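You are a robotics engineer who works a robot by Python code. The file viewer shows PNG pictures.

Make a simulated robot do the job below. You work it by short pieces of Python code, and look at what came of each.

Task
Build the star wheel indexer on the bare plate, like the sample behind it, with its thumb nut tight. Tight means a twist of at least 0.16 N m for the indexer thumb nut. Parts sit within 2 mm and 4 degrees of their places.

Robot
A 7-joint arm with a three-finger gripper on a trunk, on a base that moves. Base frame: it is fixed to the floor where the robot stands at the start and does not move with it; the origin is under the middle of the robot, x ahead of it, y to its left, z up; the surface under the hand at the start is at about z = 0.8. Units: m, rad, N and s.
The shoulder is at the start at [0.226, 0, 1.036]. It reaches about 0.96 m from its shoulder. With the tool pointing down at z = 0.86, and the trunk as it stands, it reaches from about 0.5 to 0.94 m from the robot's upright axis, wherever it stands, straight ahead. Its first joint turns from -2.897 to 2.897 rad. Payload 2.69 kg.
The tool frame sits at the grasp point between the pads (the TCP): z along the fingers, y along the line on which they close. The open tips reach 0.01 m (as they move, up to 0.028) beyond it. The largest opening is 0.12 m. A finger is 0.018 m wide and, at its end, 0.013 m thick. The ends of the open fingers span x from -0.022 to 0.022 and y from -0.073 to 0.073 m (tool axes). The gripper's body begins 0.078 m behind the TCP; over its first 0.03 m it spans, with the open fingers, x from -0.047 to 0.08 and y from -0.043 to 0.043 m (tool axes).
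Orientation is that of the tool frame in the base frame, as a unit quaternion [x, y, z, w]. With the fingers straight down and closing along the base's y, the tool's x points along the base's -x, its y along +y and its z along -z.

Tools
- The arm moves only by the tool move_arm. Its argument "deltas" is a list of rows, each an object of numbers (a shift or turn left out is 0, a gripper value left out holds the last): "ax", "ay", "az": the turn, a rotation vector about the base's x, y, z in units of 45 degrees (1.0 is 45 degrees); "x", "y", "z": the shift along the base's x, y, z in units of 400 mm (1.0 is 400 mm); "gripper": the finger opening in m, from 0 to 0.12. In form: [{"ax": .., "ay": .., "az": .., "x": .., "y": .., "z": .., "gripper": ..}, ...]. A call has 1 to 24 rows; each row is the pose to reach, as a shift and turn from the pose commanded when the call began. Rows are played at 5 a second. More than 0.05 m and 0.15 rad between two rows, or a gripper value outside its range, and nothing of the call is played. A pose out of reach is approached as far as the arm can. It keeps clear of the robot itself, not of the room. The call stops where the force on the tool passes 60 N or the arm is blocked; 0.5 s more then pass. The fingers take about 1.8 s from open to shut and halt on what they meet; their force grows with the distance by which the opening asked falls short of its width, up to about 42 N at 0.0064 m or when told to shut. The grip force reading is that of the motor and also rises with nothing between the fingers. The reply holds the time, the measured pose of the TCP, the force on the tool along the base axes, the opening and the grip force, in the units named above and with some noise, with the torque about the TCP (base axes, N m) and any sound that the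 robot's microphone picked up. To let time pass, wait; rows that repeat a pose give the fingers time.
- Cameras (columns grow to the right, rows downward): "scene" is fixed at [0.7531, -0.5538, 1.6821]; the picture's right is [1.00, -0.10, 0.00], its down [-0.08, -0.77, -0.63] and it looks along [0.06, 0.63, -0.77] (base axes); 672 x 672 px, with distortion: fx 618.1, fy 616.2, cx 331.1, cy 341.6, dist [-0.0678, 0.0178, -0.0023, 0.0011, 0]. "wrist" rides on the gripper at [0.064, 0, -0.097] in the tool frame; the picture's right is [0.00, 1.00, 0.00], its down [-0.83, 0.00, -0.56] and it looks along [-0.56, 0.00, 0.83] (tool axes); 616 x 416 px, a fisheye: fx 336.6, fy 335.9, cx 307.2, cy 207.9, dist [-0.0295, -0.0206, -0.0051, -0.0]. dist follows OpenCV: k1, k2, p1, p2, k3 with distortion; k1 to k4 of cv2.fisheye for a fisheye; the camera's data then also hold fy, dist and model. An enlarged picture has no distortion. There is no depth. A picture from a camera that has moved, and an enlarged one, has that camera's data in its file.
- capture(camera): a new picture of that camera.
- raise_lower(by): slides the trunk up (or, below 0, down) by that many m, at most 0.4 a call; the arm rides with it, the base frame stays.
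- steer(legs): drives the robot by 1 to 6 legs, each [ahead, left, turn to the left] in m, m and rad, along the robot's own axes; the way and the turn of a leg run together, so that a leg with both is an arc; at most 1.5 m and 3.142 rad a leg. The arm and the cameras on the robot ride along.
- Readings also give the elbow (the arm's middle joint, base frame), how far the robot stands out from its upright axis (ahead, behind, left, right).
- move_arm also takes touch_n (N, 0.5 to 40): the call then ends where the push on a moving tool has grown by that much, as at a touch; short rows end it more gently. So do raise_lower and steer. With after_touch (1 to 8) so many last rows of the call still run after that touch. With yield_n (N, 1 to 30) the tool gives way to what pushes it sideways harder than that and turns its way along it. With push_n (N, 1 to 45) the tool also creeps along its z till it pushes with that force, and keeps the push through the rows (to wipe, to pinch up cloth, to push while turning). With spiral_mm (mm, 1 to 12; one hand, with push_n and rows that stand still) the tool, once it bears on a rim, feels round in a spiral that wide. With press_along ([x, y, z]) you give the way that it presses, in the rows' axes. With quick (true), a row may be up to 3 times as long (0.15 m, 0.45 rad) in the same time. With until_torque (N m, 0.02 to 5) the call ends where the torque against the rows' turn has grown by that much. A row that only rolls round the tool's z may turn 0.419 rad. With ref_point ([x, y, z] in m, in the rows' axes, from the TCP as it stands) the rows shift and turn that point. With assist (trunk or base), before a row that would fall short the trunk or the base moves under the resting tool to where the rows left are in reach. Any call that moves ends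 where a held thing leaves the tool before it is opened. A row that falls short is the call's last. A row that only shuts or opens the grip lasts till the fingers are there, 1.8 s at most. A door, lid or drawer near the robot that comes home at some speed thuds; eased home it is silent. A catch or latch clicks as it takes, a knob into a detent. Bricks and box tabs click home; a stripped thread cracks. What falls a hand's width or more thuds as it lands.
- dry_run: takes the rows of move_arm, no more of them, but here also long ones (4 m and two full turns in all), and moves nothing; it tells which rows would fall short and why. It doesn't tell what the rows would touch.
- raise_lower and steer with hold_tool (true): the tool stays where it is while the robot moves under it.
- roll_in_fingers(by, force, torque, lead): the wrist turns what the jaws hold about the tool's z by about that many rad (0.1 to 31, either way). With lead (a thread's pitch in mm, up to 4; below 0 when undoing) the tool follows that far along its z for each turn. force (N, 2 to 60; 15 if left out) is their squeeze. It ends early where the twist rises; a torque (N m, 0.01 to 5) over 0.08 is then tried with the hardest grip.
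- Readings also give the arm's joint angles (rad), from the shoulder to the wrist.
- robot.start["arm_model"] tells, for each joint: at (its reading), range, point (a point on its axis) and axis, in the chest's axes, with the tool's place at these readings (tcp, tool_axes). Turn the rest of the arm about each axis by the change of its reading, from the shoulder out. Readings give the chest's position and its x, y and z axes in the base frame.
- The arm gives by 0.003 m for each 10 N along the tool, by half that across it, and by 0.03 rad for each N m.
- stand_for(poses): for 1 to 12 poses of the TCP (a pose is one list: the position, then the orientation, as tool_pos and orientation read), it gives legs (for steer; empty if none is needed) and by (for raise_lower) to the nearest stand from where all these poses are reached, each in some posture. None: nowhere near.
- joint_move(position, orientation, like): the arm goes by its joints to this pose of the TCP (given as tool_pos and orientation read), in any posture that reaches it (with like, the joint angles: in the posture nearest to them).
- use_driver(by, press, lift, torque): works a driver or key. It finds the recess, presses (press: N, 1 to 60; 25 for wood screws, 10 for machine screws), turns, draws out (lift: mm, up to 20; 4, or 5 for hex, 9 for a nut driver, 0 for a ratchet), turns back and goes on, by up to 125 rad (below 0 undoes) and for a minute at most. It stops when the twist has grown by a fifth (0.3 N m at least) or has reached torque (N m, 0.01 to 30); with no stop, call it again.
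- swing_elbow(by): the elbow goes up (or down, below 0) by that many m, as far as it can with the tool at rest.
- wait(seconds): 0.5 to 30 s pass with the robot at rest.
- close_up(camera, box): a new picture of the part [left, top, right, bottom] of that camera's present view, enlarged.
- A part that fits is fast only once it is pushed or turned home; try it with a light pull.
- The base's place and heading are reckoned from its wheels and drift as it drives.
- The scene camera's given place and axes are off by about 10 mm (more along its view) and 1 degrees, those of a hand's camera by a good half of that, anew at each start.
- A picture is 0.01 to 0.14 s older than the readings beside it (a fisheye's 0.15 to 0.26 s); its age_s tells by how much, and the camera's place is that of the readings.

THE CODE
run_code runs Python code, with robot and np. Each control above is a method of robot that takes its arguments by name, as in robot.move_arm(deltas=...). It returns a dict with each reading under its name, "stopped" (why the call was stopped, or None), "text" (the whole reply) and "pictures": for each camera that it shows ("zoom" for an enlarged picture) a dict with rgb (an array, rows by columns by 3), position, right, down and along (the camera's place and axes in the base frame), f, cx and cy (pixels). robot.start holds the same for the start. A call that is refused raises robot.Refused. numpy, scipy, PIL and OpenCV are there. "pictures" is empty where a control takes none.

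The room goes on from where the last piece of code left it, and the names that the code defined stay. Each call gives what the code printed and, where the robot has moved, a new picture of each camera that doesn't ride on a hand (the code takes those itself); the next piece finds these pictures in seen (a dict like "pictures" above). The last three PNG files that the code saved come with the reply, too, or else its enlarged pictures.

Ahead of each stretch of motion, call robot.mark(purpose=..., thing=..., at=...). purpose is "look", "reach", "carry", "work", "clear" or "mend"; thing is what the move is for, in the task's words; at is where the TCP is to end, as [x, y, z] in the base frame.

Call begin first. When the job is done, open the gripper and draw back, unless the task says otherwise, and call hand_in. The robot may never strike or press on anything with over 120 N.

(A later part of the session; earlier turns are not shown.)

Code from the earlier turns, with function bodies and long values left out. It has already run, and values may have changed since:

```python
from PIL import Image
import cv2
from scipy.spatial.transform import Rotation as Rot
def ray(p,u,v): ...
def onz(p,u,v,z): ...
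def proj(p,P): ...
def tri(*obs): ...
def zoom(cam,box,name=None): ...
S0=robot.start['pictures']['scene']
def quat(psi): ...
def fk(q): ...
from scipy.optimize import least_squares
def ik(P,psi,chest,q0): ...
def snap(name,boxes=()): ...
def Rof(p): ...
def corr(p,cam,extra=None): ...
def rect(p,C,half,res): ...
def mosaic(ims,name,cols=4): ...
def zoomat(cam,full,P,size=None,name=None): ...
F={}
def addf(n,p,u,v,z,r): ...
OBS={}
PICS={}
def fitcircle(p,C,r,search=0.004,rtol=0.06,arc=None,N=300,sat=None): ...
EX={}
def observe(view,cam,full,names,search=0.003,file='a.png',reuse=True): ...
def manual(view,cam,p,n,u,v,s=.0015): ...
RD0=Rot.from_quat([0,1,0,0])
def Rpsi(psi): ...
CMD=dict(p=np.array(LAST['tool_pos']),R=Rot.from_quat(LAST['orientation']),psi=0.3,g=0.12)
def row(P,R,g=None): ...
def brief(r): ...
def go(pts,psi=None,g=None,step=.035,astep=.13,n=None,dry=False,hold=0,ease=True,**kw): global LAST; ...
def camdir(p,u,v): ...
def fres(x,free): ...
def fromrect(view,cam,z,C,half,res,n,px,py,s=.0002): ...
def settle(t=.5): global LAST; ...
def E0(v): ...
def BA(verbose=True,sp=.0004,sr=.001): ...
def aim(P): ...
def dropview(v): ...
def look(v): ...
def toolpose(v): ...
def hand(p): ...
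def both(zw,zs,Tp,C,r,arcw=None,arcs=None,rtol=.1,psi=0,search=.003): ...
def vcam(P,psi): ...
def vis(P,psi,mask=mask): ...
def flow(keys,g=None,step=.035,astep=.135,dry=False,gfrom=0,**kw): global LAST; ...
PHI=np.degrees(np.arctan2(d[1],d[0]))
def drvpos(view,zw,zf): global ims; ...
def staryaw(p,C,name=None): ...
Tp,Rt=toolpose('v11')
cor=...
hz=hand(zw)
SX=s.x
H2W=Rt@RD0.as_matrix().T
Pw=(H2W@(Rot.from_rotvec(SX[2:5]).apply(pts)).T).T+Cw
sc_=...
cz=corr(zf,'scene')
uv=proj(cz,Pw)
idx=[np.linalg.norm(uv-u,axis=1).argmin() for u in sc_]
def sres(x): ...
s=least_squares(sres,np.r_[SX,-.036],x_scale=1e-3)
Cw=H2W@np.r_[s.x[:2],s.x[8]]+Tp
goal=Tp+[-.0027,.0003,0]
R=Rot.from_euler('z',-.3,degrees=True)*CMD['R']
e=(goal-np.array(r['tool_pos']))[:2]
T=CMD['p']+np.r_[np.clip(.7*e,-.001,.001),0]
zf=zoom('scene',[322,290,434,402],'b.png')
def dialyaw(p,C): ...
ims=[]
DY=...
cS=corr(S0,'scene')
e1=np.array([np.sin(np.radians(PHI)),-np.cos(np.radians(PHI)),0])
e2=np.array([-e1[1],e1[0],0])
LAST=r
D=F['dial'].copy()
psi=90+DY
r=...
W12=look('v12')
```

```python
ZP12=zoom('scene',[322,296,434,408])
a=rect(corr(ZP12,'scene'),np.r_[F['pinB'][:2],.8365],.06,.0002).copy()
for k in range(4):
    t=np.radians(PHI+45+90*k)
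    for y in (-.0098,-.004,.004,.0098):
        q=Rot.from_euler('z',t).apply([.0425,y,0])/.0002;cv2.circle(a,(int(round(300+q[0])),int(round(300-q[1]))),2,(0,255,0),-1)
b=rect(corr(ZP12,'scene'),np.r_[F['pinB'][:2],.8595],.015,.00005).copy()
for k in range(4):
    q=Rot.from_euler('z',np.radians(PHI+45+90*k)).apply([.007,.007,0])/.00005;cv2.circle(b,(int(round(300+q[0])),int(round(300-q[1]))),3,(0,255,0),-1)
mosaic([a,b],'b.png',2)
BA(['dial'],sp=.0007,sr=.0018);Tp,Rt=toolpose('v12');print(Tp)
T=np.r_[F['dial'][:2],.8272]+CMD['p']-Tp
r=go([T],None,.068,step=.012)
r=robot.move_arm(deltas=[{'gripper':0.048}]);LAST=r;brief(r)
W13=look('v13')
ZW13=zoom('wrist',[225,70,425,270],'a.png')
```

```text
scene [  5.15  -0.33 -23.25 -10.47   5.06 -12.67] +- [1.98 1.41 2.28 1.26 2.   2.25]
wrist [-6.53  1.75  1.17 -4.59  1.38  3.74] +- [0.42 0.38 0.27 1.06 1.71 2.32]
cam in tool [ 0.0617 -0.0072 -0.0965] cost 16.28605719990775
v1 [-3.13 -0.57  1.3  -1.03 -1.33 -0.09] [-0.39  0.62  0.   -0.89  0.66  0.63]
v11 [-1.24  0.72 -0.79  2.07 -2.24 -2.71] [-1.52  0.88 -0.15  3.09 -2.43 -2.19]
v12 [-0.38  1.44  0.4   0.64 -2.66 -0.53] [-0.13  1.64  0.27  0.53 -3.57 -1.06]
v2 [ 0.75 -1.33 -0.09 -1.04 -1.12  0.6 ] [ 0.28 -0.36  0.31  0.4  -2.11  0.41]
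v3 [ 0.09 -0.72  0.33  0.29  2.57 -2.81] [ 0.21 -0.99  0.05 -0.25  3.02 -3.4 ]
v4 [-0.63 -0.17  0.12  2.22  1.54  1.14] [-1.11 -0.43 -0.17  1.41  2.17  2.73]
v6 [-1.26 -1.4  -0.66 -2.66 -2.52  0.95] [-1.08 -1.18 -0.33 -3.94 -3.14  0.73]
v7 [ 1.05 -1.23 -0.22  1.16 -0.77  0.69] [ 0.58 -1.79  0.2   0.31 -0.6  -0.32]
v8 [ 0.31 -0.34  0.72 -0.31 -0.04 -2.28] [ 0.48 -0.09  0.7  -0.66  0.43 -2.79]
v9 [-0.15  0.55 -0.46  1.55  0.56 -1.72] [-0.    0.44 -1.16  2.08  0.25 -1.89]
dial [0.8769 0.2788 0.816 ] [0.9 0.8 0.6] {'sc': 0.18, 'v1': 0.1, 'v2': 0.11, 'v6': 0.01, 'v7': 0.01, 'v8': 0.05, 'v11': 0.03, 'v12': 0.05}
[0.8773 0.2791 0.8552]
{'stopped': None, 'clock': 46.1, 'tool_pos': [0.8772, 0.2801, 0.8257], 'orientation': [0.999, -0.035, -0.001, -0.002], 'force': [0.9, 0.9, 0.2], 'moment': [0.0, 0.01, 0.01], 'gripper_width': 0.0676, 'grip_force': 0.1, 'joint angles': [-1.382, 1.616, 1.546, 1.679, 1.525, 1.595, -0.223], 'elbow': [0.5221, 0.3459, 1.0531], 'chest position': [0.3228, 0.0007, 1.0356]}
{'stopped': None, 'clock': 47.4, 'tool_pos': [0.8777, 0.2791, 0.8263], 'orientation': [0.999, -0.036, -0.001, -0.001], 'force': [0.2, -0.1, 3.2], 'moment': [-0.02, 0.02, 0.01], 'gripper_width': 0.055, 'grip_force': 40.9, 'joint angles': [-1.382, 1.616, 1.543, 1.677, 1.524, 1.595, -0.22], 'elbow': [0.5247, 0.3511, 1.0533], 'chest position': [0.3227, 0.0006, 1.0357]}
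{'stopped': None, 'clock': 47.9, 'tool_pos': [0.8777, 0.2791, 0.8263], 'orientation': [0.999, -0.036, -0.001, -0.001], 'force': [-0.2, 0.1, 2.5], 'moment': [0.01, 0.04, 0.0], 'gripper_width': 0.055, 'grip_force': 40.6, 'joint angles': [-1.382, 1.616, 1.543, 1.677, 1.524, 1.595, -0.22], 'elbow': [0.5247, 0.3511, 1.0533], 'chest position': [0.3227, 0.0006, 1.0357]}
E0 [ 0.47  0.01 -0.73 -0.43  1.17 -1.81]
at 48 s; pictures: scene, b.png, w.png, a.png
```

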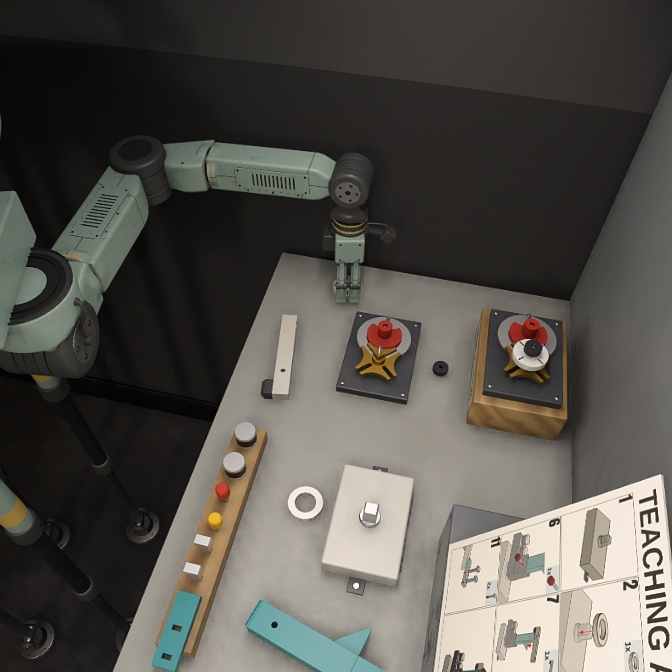

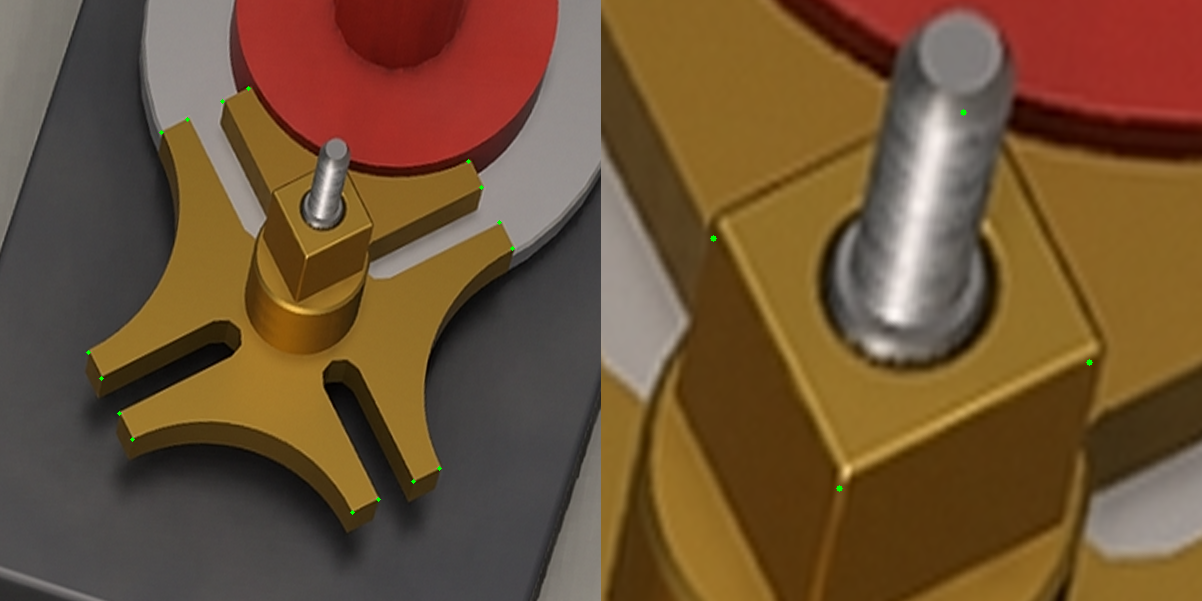

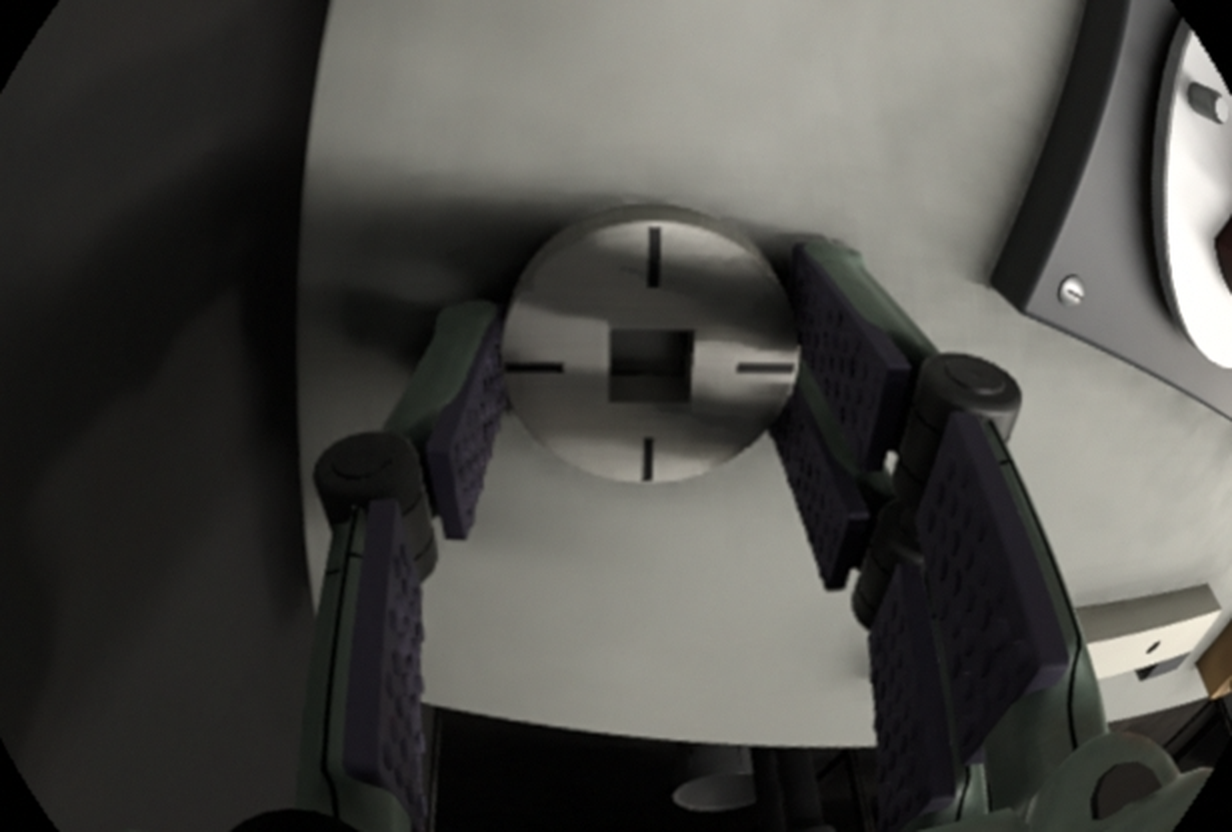

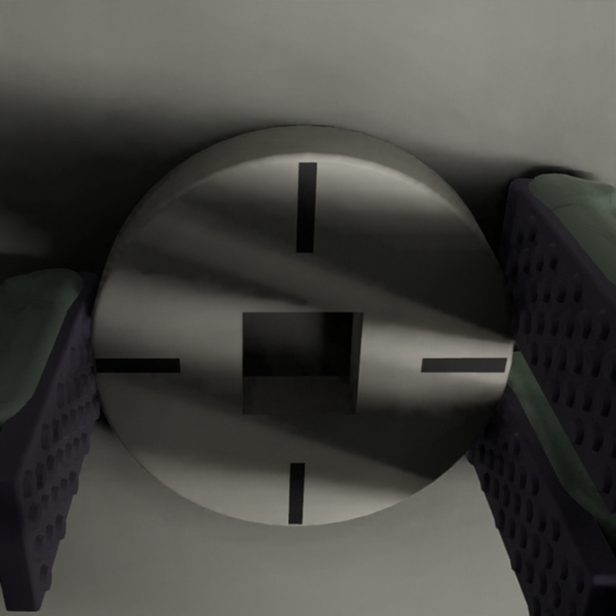

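```python
B=F['pinB'].copy();psi=PHI+135
robot.mark(purpose='carry',thing='indexer dial',at=[float(B[0]),float(B[1]),0.870])
p0=CMD['p'];Tx=B[:2]+[0,.0005]
r=flow([[p0[0],p0[1]-.001,p0[2]+.02,CMD['psi']],[.885,.22,.905,CMD['psi']+8],[Tx[0]-.003,Tx[1]+.025,.922,psi-3],[Tx[0],Tx[1],.908,psi],[Tx[0],Tx[1],.904,psi]],step=.03)
print(CMD['p']-LAST['tool_pos'])
T=aim([B[0],B[1],.887])
r=go([T],None,None,step=.006,touch_n=6)
W14=look('v14');print(CMD['p']-LAST['tool_pos'])
observe('v14','wrist',W14,['p1','p3','p4','bar','drvA','pinA','pinB'])
zw=zoom('wrist',[225,70,425,270],'c.png');zf=zoom('scene',[322,290,434,402],'b.png')
```

```text
{'stopped': None, 'clock': 50.3, 'tool_pos': [0.9082, 0.0729, 0.9017], 'orientation': [0.974, 0.229, -0.001, 0.0], 'force': [0.6, -0.3, -1.1], 'moment': [0.0, 0.01, 0.0], 'gripper_width': 0.055, 'grip_force': 40.4, 'joint angles': [-1.061, 1.775, 1.471, 1.801, 1.346, 1.62, -1.211], 'elbow': [0.623, 0.2921, 1.1135], 'chest position': [0.3223, 0.0011, 1.0386]}
[0.0007 0.0001 0.0023]
{'stopped': None, 'clock': 51.5, 'tool_pos': [0.9103, 0.0711, 0.887], 'orientation': [0.973, 0.232, 0.0, 0.001], 'force': [0.1, 0.2, -0.7], 'moment': [0.01, -0.01, 0.0], 'gripper_width': 0.055, 'grip_force': 40.5, 'joint angles': [-1.063, 1.758, 1.496, 1.812, 1.368, 1.597, -1.223], 'elbow': [0.6251, 0.2923, 1.1059], 'chest position': [0.3223, 0.001, 1.0386]}
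{'stopped': None, 'clock': 52.0, 'tool_pos': [0.9102, 0.0712, 0.8871], 'orientation': [0.973, 0.232, -0.001, 0.001], 'force': [0.5, 0.1, 0.2], 'moment': [0.0, 0.0, 0.03], 'gripper_width': 0.055, 'grip_force': 40.4, 'joint angles': [-1.063, 1.758, 1.496, 1.812, 1.368, 1.597, -1.223], 'elbow': [0.6251, 0.2923, 1.1059], 'chest position': [0.3222, 0.001, 1.0386]}
E0 [ 1.66 -0.36 -1.06  0.71  0.64 -1.15]
[-0.0006  0.0013  0.0022]
v14 p1 [ 1.32 -1.01] 3.48 0.58
v14 p3 [-3.17  0.99] 3.55 0.34
v14 p4 [ 0.96 -0.53] 3.45 0.62
v14 bar [ 1.72 -0.51] 4.04 1.28
v14 drvA [ 1.16 -0.75] 4.14 0.9
v14 pinA [ 1.2  -0.82] 2.55 1.93
v14 pinB [ 1.46 -0.17] 2.01 1.47
at 52 s; pictures: scene, a.png, c.png, b.png
```

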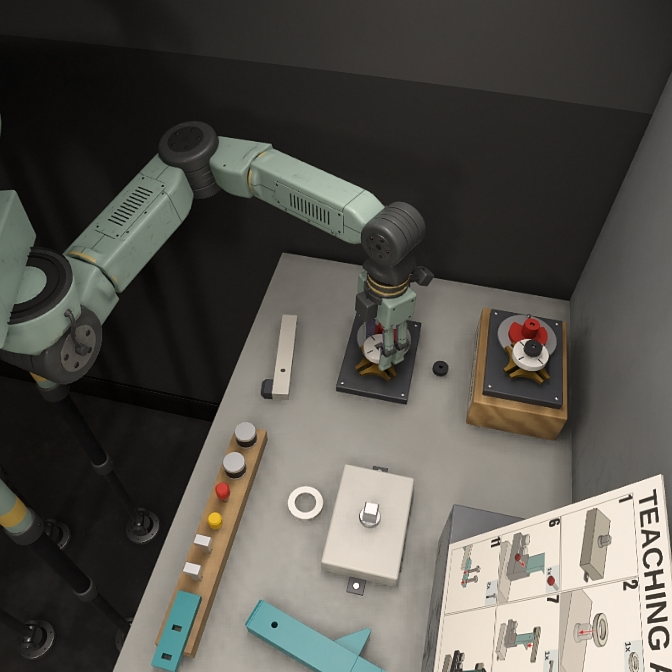

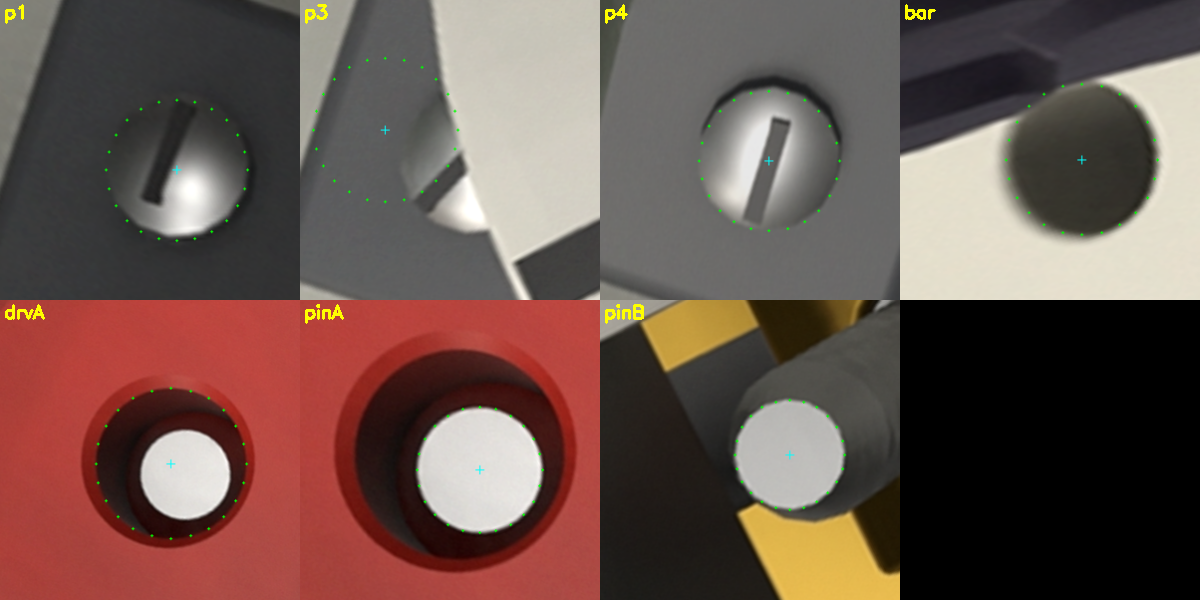

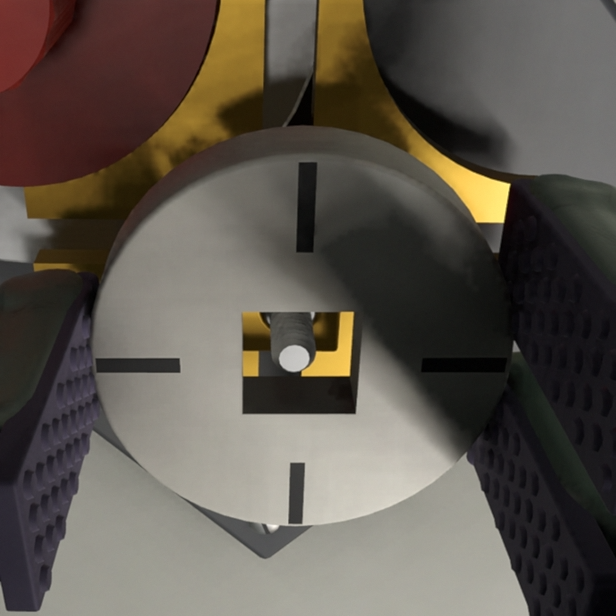

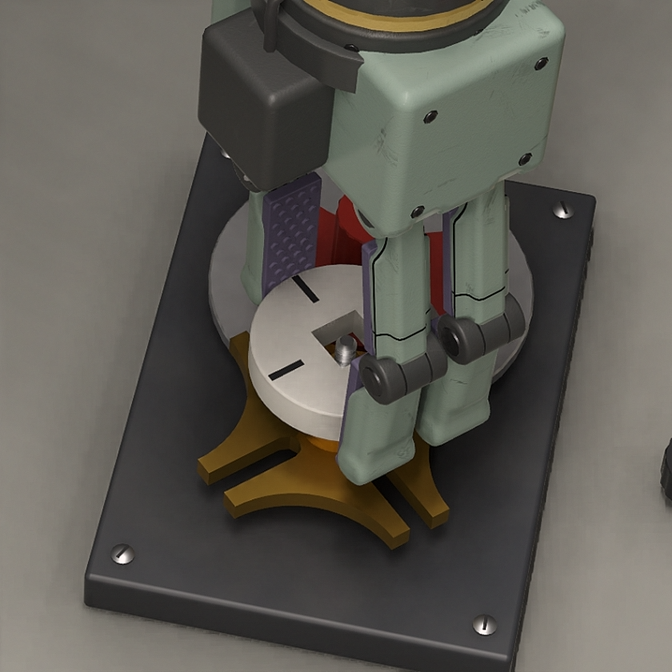

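```python
OBS.pop(('v14','p3'))
BA(['pinA','pinB','colB'],sp=.0008,sr=.0018);Tp,Rt=toolpose('v14');print(Tp,LAST['tool_pos'])
cw=corr(zw,'wrist',EX['v14']);cs=corr(zf,'scene')
ims=[]
for z in (.8765,):
    C=np.r_[F['pinB'][:2],z]
    P,rr,sc,v=fitcircle(cw,C,.0279,.003,.03,N=600);ims.append(v)
    P2,r2,sc,v=fitcircle(cs,C,.0279,.003,.02,np.r_[70:275:2],N=600);ims.append(v)
    X,e=tri((cs,*proj(cs,P2)[0]),(cw,*proj(cw,P)[0]));print(P,rr,P2,r2,X,e)
sq=np.array([onz(cw,u,v,X[2]) for u,v in [(242.5,311.5),(363,311.5),(356,413),(243,413)]]);print(sq.mean(0),np.linalg.norm(sq-np.roll(sq,1,0),axis=1),np.degrees(np.arctan2(*(sq-np.roll(sq,1,0))[:,1::-1].T))%90)
print('offset',F['pinB']-sq.mean(0),F['pinB']-X)
for c in (cw,cs):
    im=rect(c,np.r_[F['pinB'][:2],X[2]],.015,.00005)[:600,:600].copy()
    for k in range(4):
        q=Rot.from_euler('z',np.radians(PHI+45+90*k)).apply([.0077,.0077,0])/.00005;cv2.circle(im,(int(round(300+q[0])),int(round(300-q[1]))),3,(0,255,0),-1)
    ims.append(im)
mosaic(ims,'a.png',2)
```

```text
scene [  5.23  -0.35 -23.58 -10.54   4.99 -12.63] +- [2.07 1.4  2.44 1.24 2.1  2.36]
wrist [-6.66  1.78  1.19 -4.57  1.33  3.65] +- [0.44 0.41 0.28 1.02 1.79 2.45]
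cam in tool [ 0.0616 -0.0074 -0.0965] cost 16.597856027587806
v1 [-3.2  -0.57  1.36 -0.98 -1.31 -0.13] [-0.39  0.62  0.   -0.89  0.66  0.63]
v11 [-1.11  0.62 -0.85  1.99 -2.27 -2.75] [-1.52  0.88 -0.15  3.09 -2.43 -2.19]
v12 [-0.33  1.37  0.38  0.58 -2.78 -0.5 ] [-0.13  1.64  0.27  0.53 -3.57 -1.06]
v14 [ 0.83  0.17 -0.64  1.17  0.94 -0.7 ] [ 1.66 -0.36 -1.06  0.71  0.64 -1.15]
v2 [ 0.68 -1.27 -0.08 -1.   -1.17  0.53] [ 0.28 -0.36  0.31  0.4  -2.11  0.41]
v3 [ 0.13 -0.69  0.33  0.22  2.56 -2.82] [ 0.21 -0.99  0.05 -0.25  3.02 -3.4 ]
v4 [-0.61 -0.13  0.11  2.15  1.61  1.1 ] [-1.11 -0.43 -0.17  1.41  2.17  2.73]
v6 [-1.32 -1.53 -0.69 -2.67 -2.39  0.9 ] [-1.08 -1.18 -0.33 -3.94 -3.14  0.73]
v7 [ 1.19 -1.29 -0.27  0.98 -0.8   0.63] [ 0.58 -1.79  0.2   0.31 -0.6  -0.32]
v8 [ 0.44 -0.42  0.68 -0.42 -0.14 -2.34] [ 0.48 -0.09  0.7  -0.66  0.43 -2.79]
v9 [-0.03  0.49 -0.5   1.44  0.37 -1.72] [-0.    0.44 -1.16  2.08  0.25 -1.89]
pinA [0.9279 0.1297 0.8588] [0.5 0.5 0.5] {'sc': 0.08, 'v2': 0.08, 'v6': 0.08, 'v11': 0.02, 'v14': 0.04}
pinB [0.909  0.0727 0.8752] [0.4 0.4 0.5] {'sc': 0.06, 'v2': 0.06, 'v14': 0.01}
colB [0.909  0.0727 0.8301] [0.4 0.5 0.7] {'sc': 0.19, 'v2': 0.2}
[0.9093 0.0717 0.8875] [0.9102, 0.0712, 0.8871]
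[0.9094 0.0719 0.8765] 0.027841810292462566 [0.9092 0.0717 0.8765] 0.02788807297950062 [0.9092 0.0718 0.8763] [0.0001, 0.0001]
[0.9092 0.0717 0.8763] [0.0155 0.0155 0.0155 0.0155] [26.9423 26.8083 27.2842 26.7796]
offset [-0.0002  0.0009 -0.0011] [-0.0002  0.0009 -0.0011]
at 52 s; pictures: a.png
```

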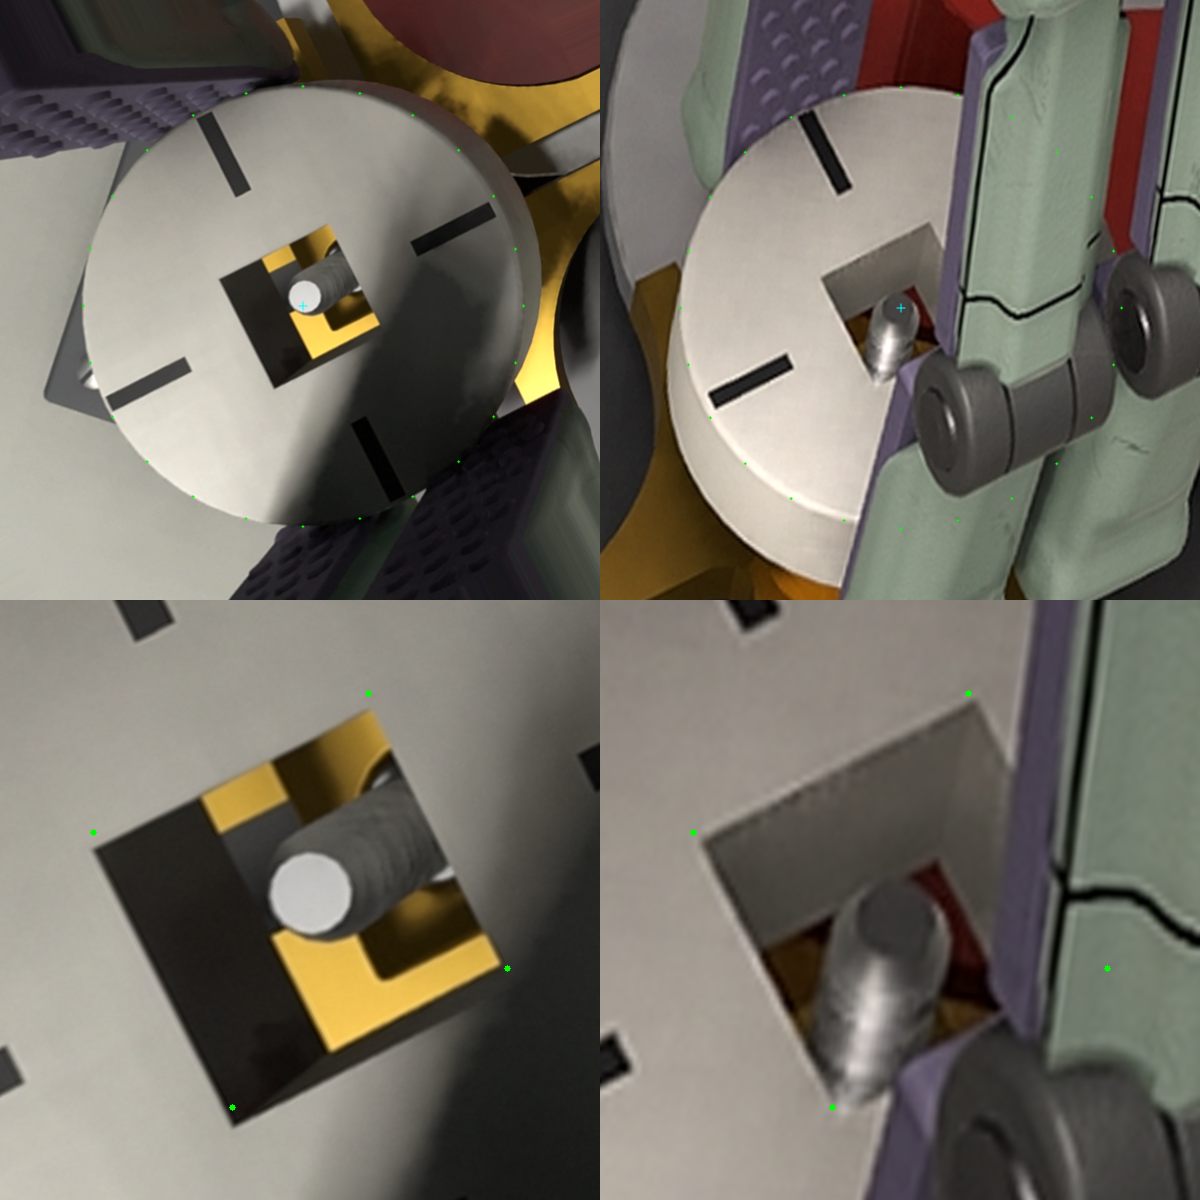

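```python
T=CMD['p']+[-.0002,.0009,-.0015]
r=robot.move_arm(deltas=[row(T,CMD['R'])]);LAST=r;brief(r);CMD['p']=T
r=robot.move_arm(deltas=[row(T,CMD['R'])]*8,push_n=7);LAST=r;print(r['text'])
CMD['p']=np.r_[T[:2],r['tool_pos'][2]]
zf=zoom('scene',[322,290,434,402],'b.png');zw=zoom('wrist',[225,70,425,270],'c.png')
```

```text
{'stopped': None, 'clock': 52.4, 'tool_pos': [0.9099, 0.0742, 0.886], 'orientation': [0.973, 0.232, -0.001, 0.001], 'force': [1.1, -0.1, -0.5], 'moment': [0.03, -0.04, 0.01], 'gripper_width': 0.055, 'grip_force': 40.9, 'joint angles': [-1.063, 1.758, 1.497, 1.812, 1.37, 1.597, -1.222], 'elbow': [0.6234, 0.2947, 1.1088], 'chest position': [0.3222, 0.001, 1.0386]}
clock: 54.2
tool_pos: [0.9085, 0.0733, 0.8727]
orientation: [0.973, 0.232, 0.0, 0.0]
force: [-0.7, -0.2, 5.6]
mean force: [-0.21, -0.21, 1.06]
moment: [0.05, 0.04, 0.02]
gripper_width: 0.055
grip_force: 40.3
joint angles: [-1.063, 1.738, 1.522, 1.82, 1.395, 1.576, -1.225]
elbow: [0.6234, 0.2949, 1.0988]
joints allow a turn about the tool's z of: [4.189, -1.92]
trunk travel left (down, up): [-0.614, -0.001]
robot x, y, heading: [0.1946, -0.0005, 0.003]
stands out: [0.796, 0.306, 0.364, 0.306]
chest position: [0.3218, 0.001, 1.0388]
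chest axes: [[1.0, 0.0051, 0.0006], [-0.0051, 1.0, 0.0], [-0.0006, -0.0001, 1.0]]
at 54 s; pictures: scene, b.png, c.png
```

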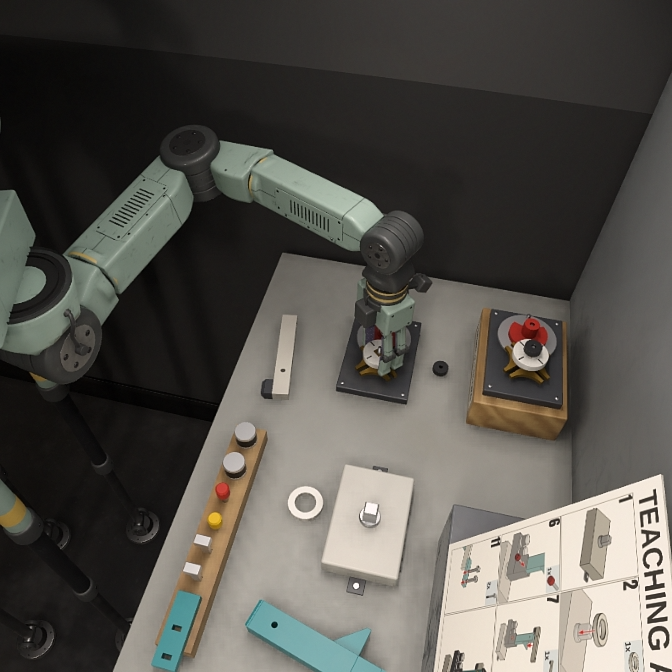

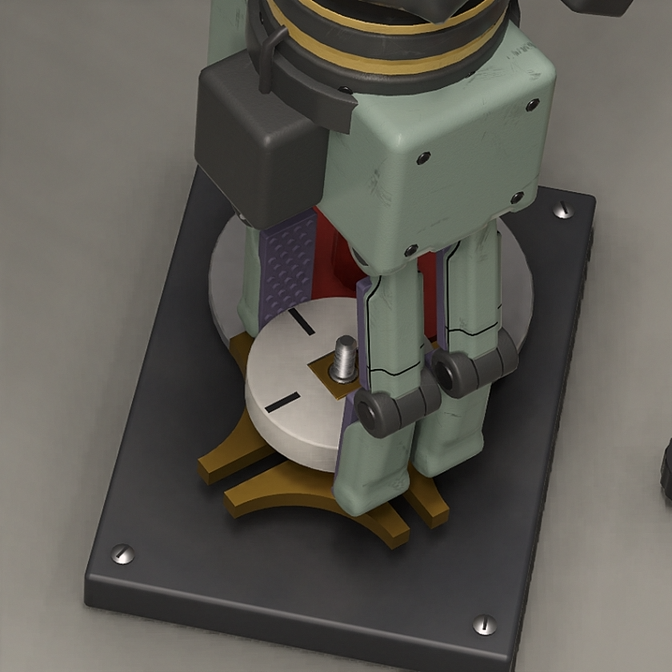

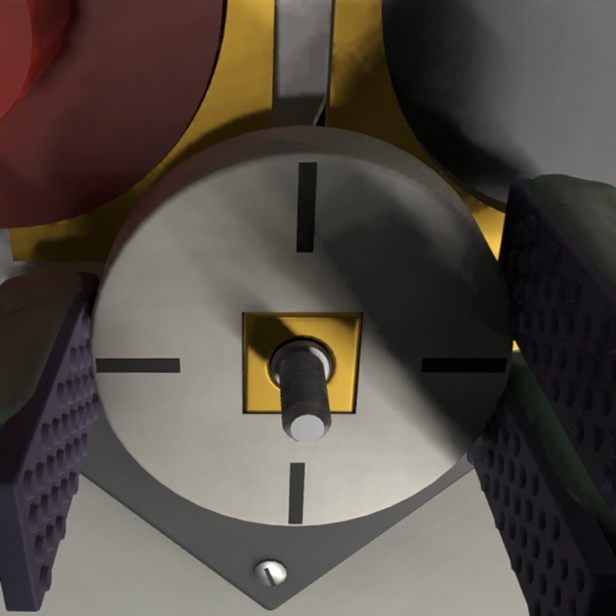

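```python
zt=zoom('wrist',[272,145,376,249]);Image.fromarray(np.clip(zt['rgb'][180:470,190:430]*2.,0,255).astype('uint8')).resize((960,1160),Image.LANCZOS).save('b.png')
robot.mark(purpose='clear',thing='indexer dial',at=[0.909,0.0727,0.905])
r=robot.move_arm(deltas=[{'gripper':0.067}]);LAST=r;brief(r)
CMD['p'][2]=r['tool_pos'][2]
N=F['nut'].copy();psi=225
robot.mark(purpose='reach',thing='indexer thumb nut',at=[float(N[0]),float(N[1]),0.829])
r=flow([[*CMD['p'][:2],.900,CMD['psi']],[.94,.07,.914,CMD['psi']+5],[1.005,.063,.892,psi-3],[N[0]+.0005,N[1]+.0005,.853,psi]],g=.044,gfrom=2,step=.028)
W15=look('v15');print(CMD['p']-LAST['tool_pos'])
observe('v15','wrist',W15,['nut','p4','pinB','p2'])
```

```text
{'stopped': None, 'clock': 56.0, 'tool_pos': [0.9094, 0.0724, 0.8732], 'orientation': [0.973, 0.232, 0.0, 0.001], 'force': [0.5, 0.1, -0.1], 'moment': [0.02, 0.02, -0.02], 'gripper_width': 0.0667, 'grip_force': 0.0, 'joint angles': [-1.065, 1.742, 1.52, 1.82, 1.391, 1.576, -1.225], 'elbow': [0.6231, 0.2944, 1.0998], 'chest position': [0.3222, 0.001, 1.0386]}
{'stopped': None, 'clock': 58.1, 'tool_pos': [1.0197, 0.0618, 0.848], 'orientation': [0.924, 0.383, -0.004, 0.0], 'force': [0.7, 0.0, 0.9], 'moment': [0.0, 0.0, -0.01], 'gripper_width': 0.0434, 'grip_force': 0.0, 'joint angles': [-0.778, 1.714, 1.621, 1.361, 1.415, 1.555, -1.358], 'elbow': [0.6993, 0.2256, 1.0852], 'chest position': [0.3222, 0.001, 1.0386]}
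{'stopped': None, 'clock': 58.6, 'tool_pos': [1.0198, 0.0621, 0.848], 'orientation': [0.924, 0.383, -0.003, 0.0], 'force': [-0.2, 0.1, 0.4], 'moment': [-0.02, 0.02, 0.01], 'gripper_width': 0.0434, 'grip_force': 0.1, 'joint angles': [-0.78, 1.714, 1.621, 1.363, 1.417, 1.553, -1.358], 'elbow': [0.7022, 0.2272, 1.0864], 'chest position': [0.3222, 0.001, 1.0386]}
E0 [ 0.03 -0.75 -0.35  2.36  1.36 -1.9 ]
[ 0.0016 -0.0001  0.005 ]
v15 nut [-0.84  0.3 ] 13.35 1.06
v15 p4 [-0.76  0.48] 3.45 0.57
v15 pinB [0.2  0.36] 1.97 0.69
v15 p2 [-0.89 -0.27] 3.52 0.56
at 59 s; pictures: scene, b.png, w.png, a.png
```

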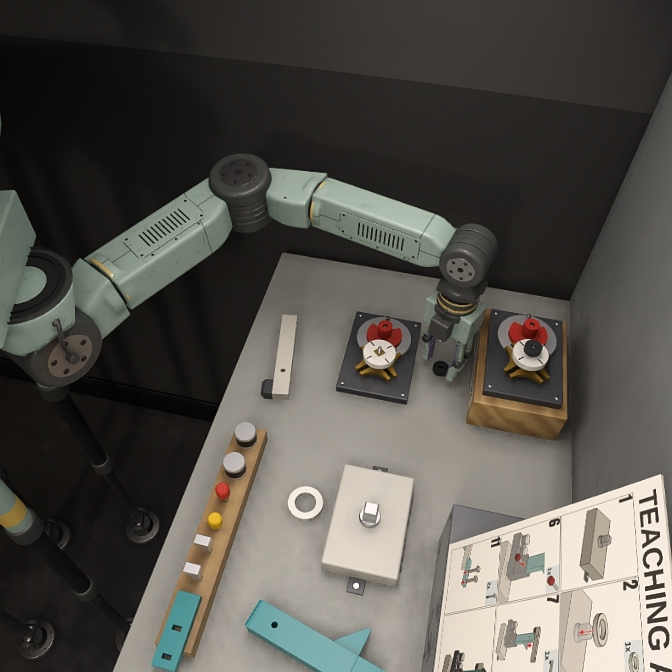

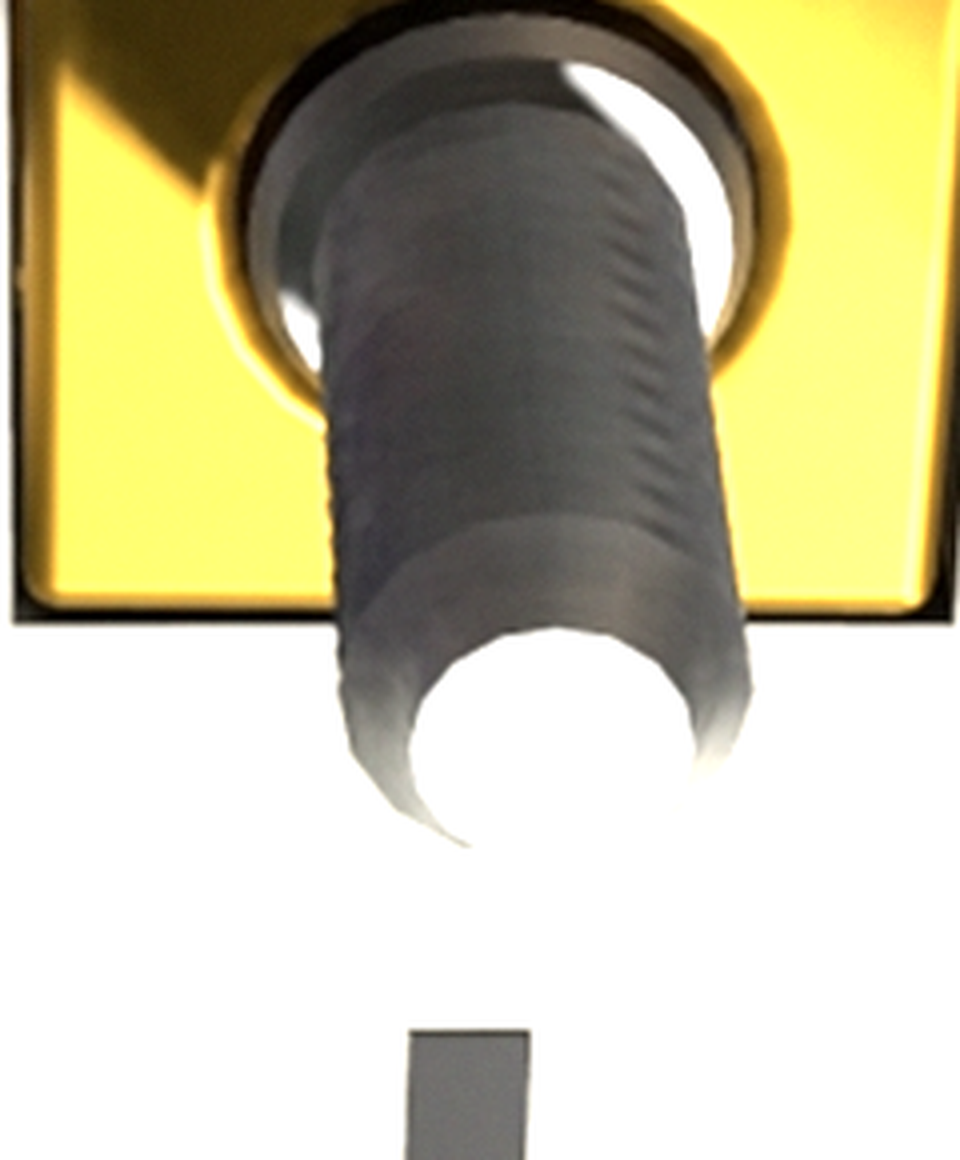

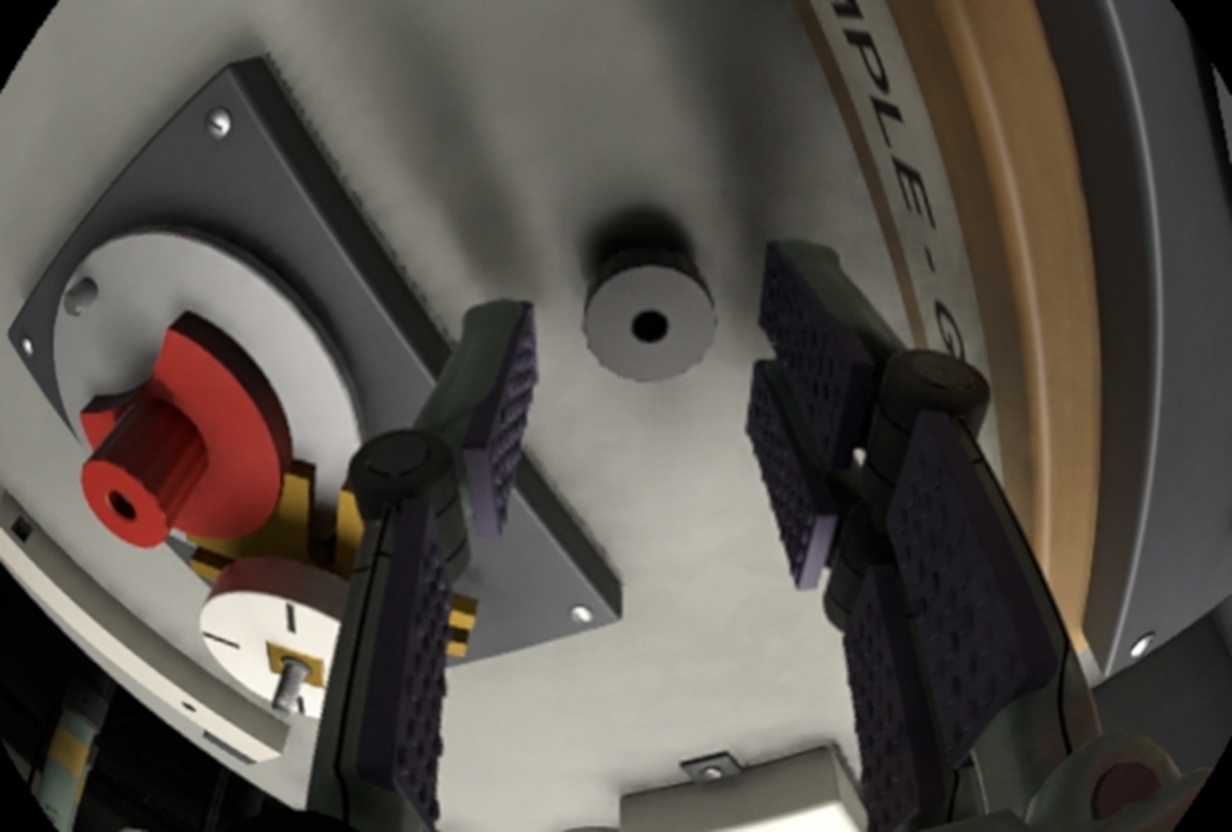

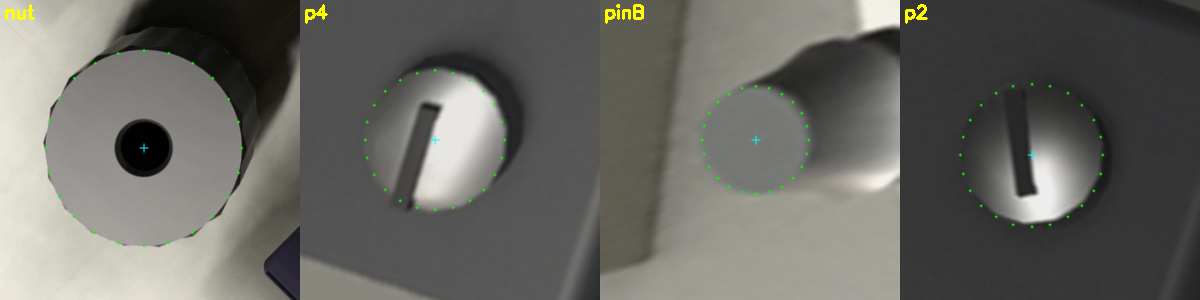

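```python
BA(['nut','pinB'],sp=.0008,sr=.0018);Tp,Rt=toolpose('v15');print(Tp,(Rot.from_matrix(Rt)*RD0.inv()).as_euler('ZYX',degrees=True))
T=np.r_[F['nut'][:2],.8305]+CMD['p']-Tp
r=go([T],None,.04,step=.01)
r=robot.move_arm(deltas=[{'gripper':0.021}]);LAST=r;brief(r)
B=F['pinB'].copy()
robot.mark(purpose='carry',thing='indexer thumb nut',at=[float(B[0]),float(B[1]),0.899])
ZG=r['tool_pos'][2]
assert 0.024<r['gripper_width']<0.03
p0=CMD['p'];psi=245;dz=p0[2]-ZG;print(dz)
r=flow([[p0[0],p0[1],p0[2]+.025,CMD['psi']],[.995,.064,.905,CMD['psi']+6],[.935,.07,.928,psi-3],[B[0]+.0005,B[1],.909+.005,psi]],step=.03)
W16=look('v16');print(CMD['p']-LAST['tool_pos'])
observe('v16','wrist',W16,['p3','p4','pinB','bar','ring','pinA'])
zw=zoom('wrist',[255,85,395,225],'c.png');zf=zoom('scene',[322,280,434,392],'b.png')
```

```text
scene [  5.47  -0.25 -22.81 -10.51   4.8  -12.74] +- [1.96 1.37 2.28 1.22 1.96 2.13]
wrist [-6.52  1.79  1.2  -4.64  1.45  3.46] +- [0.41 0.37 0.26 1.   1.66 2.19]
cam in tool [ 0.0616 -0.0072 -0.0965] cost 17.517880864060274
v1 [-2.95 -0.55  1.13 -0.95 -1.17 -0.15] [-0.39  0.62  0.   -0.89  0.66  0.63]
v11 [-1.22  0.66 -0.92  1.99 -2.17 -2.77] [-1.52  0.88 -0.15  3.09 -2.43 -2.19]
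v12 [-0.39  1.28  0.4   0.51 -2.74 -0.5 ] [-0.13  1.64  0.27  0.53 -3.57 -1.06]
v14 [ 0.71  0.22 -0.72  1.16  1.07 -0.65] [ 1.66 -0.36 -1.06  0.71  0.64 -1.15]
v15 [ 0.72 -0.7   0.13  1.91  0.96 -1.56] [ 0.03 -0.75 -0.35  2.36  1.36 -1.9 ]
v2 [ 0.77 -1.36 -0.26 -0.96 -1.08  0.5 ] [ 0.28 -0.36  0.31  0.4  -2.11  0.41]
v3 [ 0.05 -0.68  0.28  0.19  2.62 -2.83] [ 0.21 -0.99  0.05 -0.25  3.02 -3.4 ]
v4 [-0.66 -0.15  0.1   2.09  1.7   1.06] [-1.11 -0.43 -0.17  1.41  2.17  2.73]
v6 [-1.25 -1.45 -0.79 -2.72 -2.37  0.86] [-1.08 -1.18 -0.33 -3.94 -3.14  0.73]
v7 [ 1.04 -1.29 -0.34  1.   -0.72  0.66] [ 0.58 -1.79  0.2   0.31 -0.6  -0.32]
v8 [ 0.29 -0.42  0.61 -0.4  -0.05 -2.31] [ 0.48 -0.09  0.7  -0.66  0.43 -2.79]
v9 [-0.1   0.52 -0.52  1.5   0.41 -1.74] [-0.    0.44 -1.16  2.08  0.25 -1.89]
nut [1.0208 0.0615 0.8205] [0.4 0.4 0.5] {'sc': 0.0, 'v3': 0.1, 'v4': 0.01, 'v7': 0.02, 'v8': 0.03, 'v15': 0.02}
pinB [0.909  0.0726 0.8752] [0.4 0.4 0.4] {'sc': 0.05, 'v2': 0.08, 'v14': 0.01, 'v15': 0.03}
[1.0205 0.0621 0.8485] [-134.952    -0.3199   -0.0969]
{'stopped': None, 'clock': 59.3, 'tool_pos': [1.0206, 0.0605, 0.8314], 'orientation': [0.924, 0.383, -0.003, 0.001], 'force': [-0.2, 0.0, -0.6], 'moment': [-0.02, -0.02, -0.03], 'gripper_width': 0.0396, 'grip_force': 0.0, 'joint angles': [-0.778, 1.691, 1.641, 1.368, 1.435, 1.529, -1.363], 'elbow': [0.6996, 0.2283, 1.0758], 'chest position': [0.3222, 0.0011, 1.0386]}
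{'stopped': None, 'clock': 60.5, 'tool_pos': [1.0206, 0.0607, 0.8314], 'orientation': [0.924, 0.383, -0.003, 0.001], 'force': [-0.2, 0.3, -0.7], 'moment': [0.02, -0.01, 0.0], 'gripper_width': 0.0268, 'grip_force': 31.5, 'joint angles': [-0.778, 1.691, 1.641, 1.368, 1.435, 1.529, -1.363], 'elbow': [0.6996, 0.2283, 1.0758], 'chest position': [0.3222, 0.001, 1.0386]}
0.0036125093467559433
{'stopped': None, 'clock': 62.4, 'tool_pos': [0.908, 0.0726, 0.9091], 'orientation': [0.843, 0.537, 0.0, 0.0], 'force': [-0.7, -0.6, 0.0], 'moment': [-0.04, -0.02, -0.02], 'gripper_width': 0.0268, 'grip_force': 31.6, 'joint angles': [-1.07, 1.833, 1.497, 1.803, 1.299, 1.58, -1.873], 'elbow': [0.6185, 0.2892, 1.1306], 'chest position': [0.3223, 0.001, 1.0382]}
{'stopped': None, 'clock': 62.9, 'tool_pos': [0.9082, 0.0726, 0.9093], 'orientation': [0.844, 0.537, 0.0, 0.0], 'force': [-0.1, 0.0, 0.3], 'moment': [0.0, 0.0, 0.0], 'gripper_width': 0.0268, 'grip_force': 31.2, 'joint angles': [-1.068, 1.833, 1.497, 1.801, 1.299, 1.581, -1.871], 'elbow': [0.6185, 0.2892, 1.1306], 'chest position': [0.3222, 0.001, 1.0382]}
E0 [ 0.6   0.19 -0.2   0.66 -1.71 -0.3 ]
[0.0013 0.     0.0047]
v16 p3 [0.39 0.57] 3.6 0.2
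v16 p4 [1.84 2.48] 3.52 0.24
v16 pinB [2.67 2.89] 1.91 0.26
v16 bar [0.7  0.15] 4.11 1.53
v16 ring [0.71 0.79] 16.07 1.27
v16 pinA [0.64 0.17] 2.56 1.6
at 63 s; pictures: scene, a.png, c.png, b.png
```

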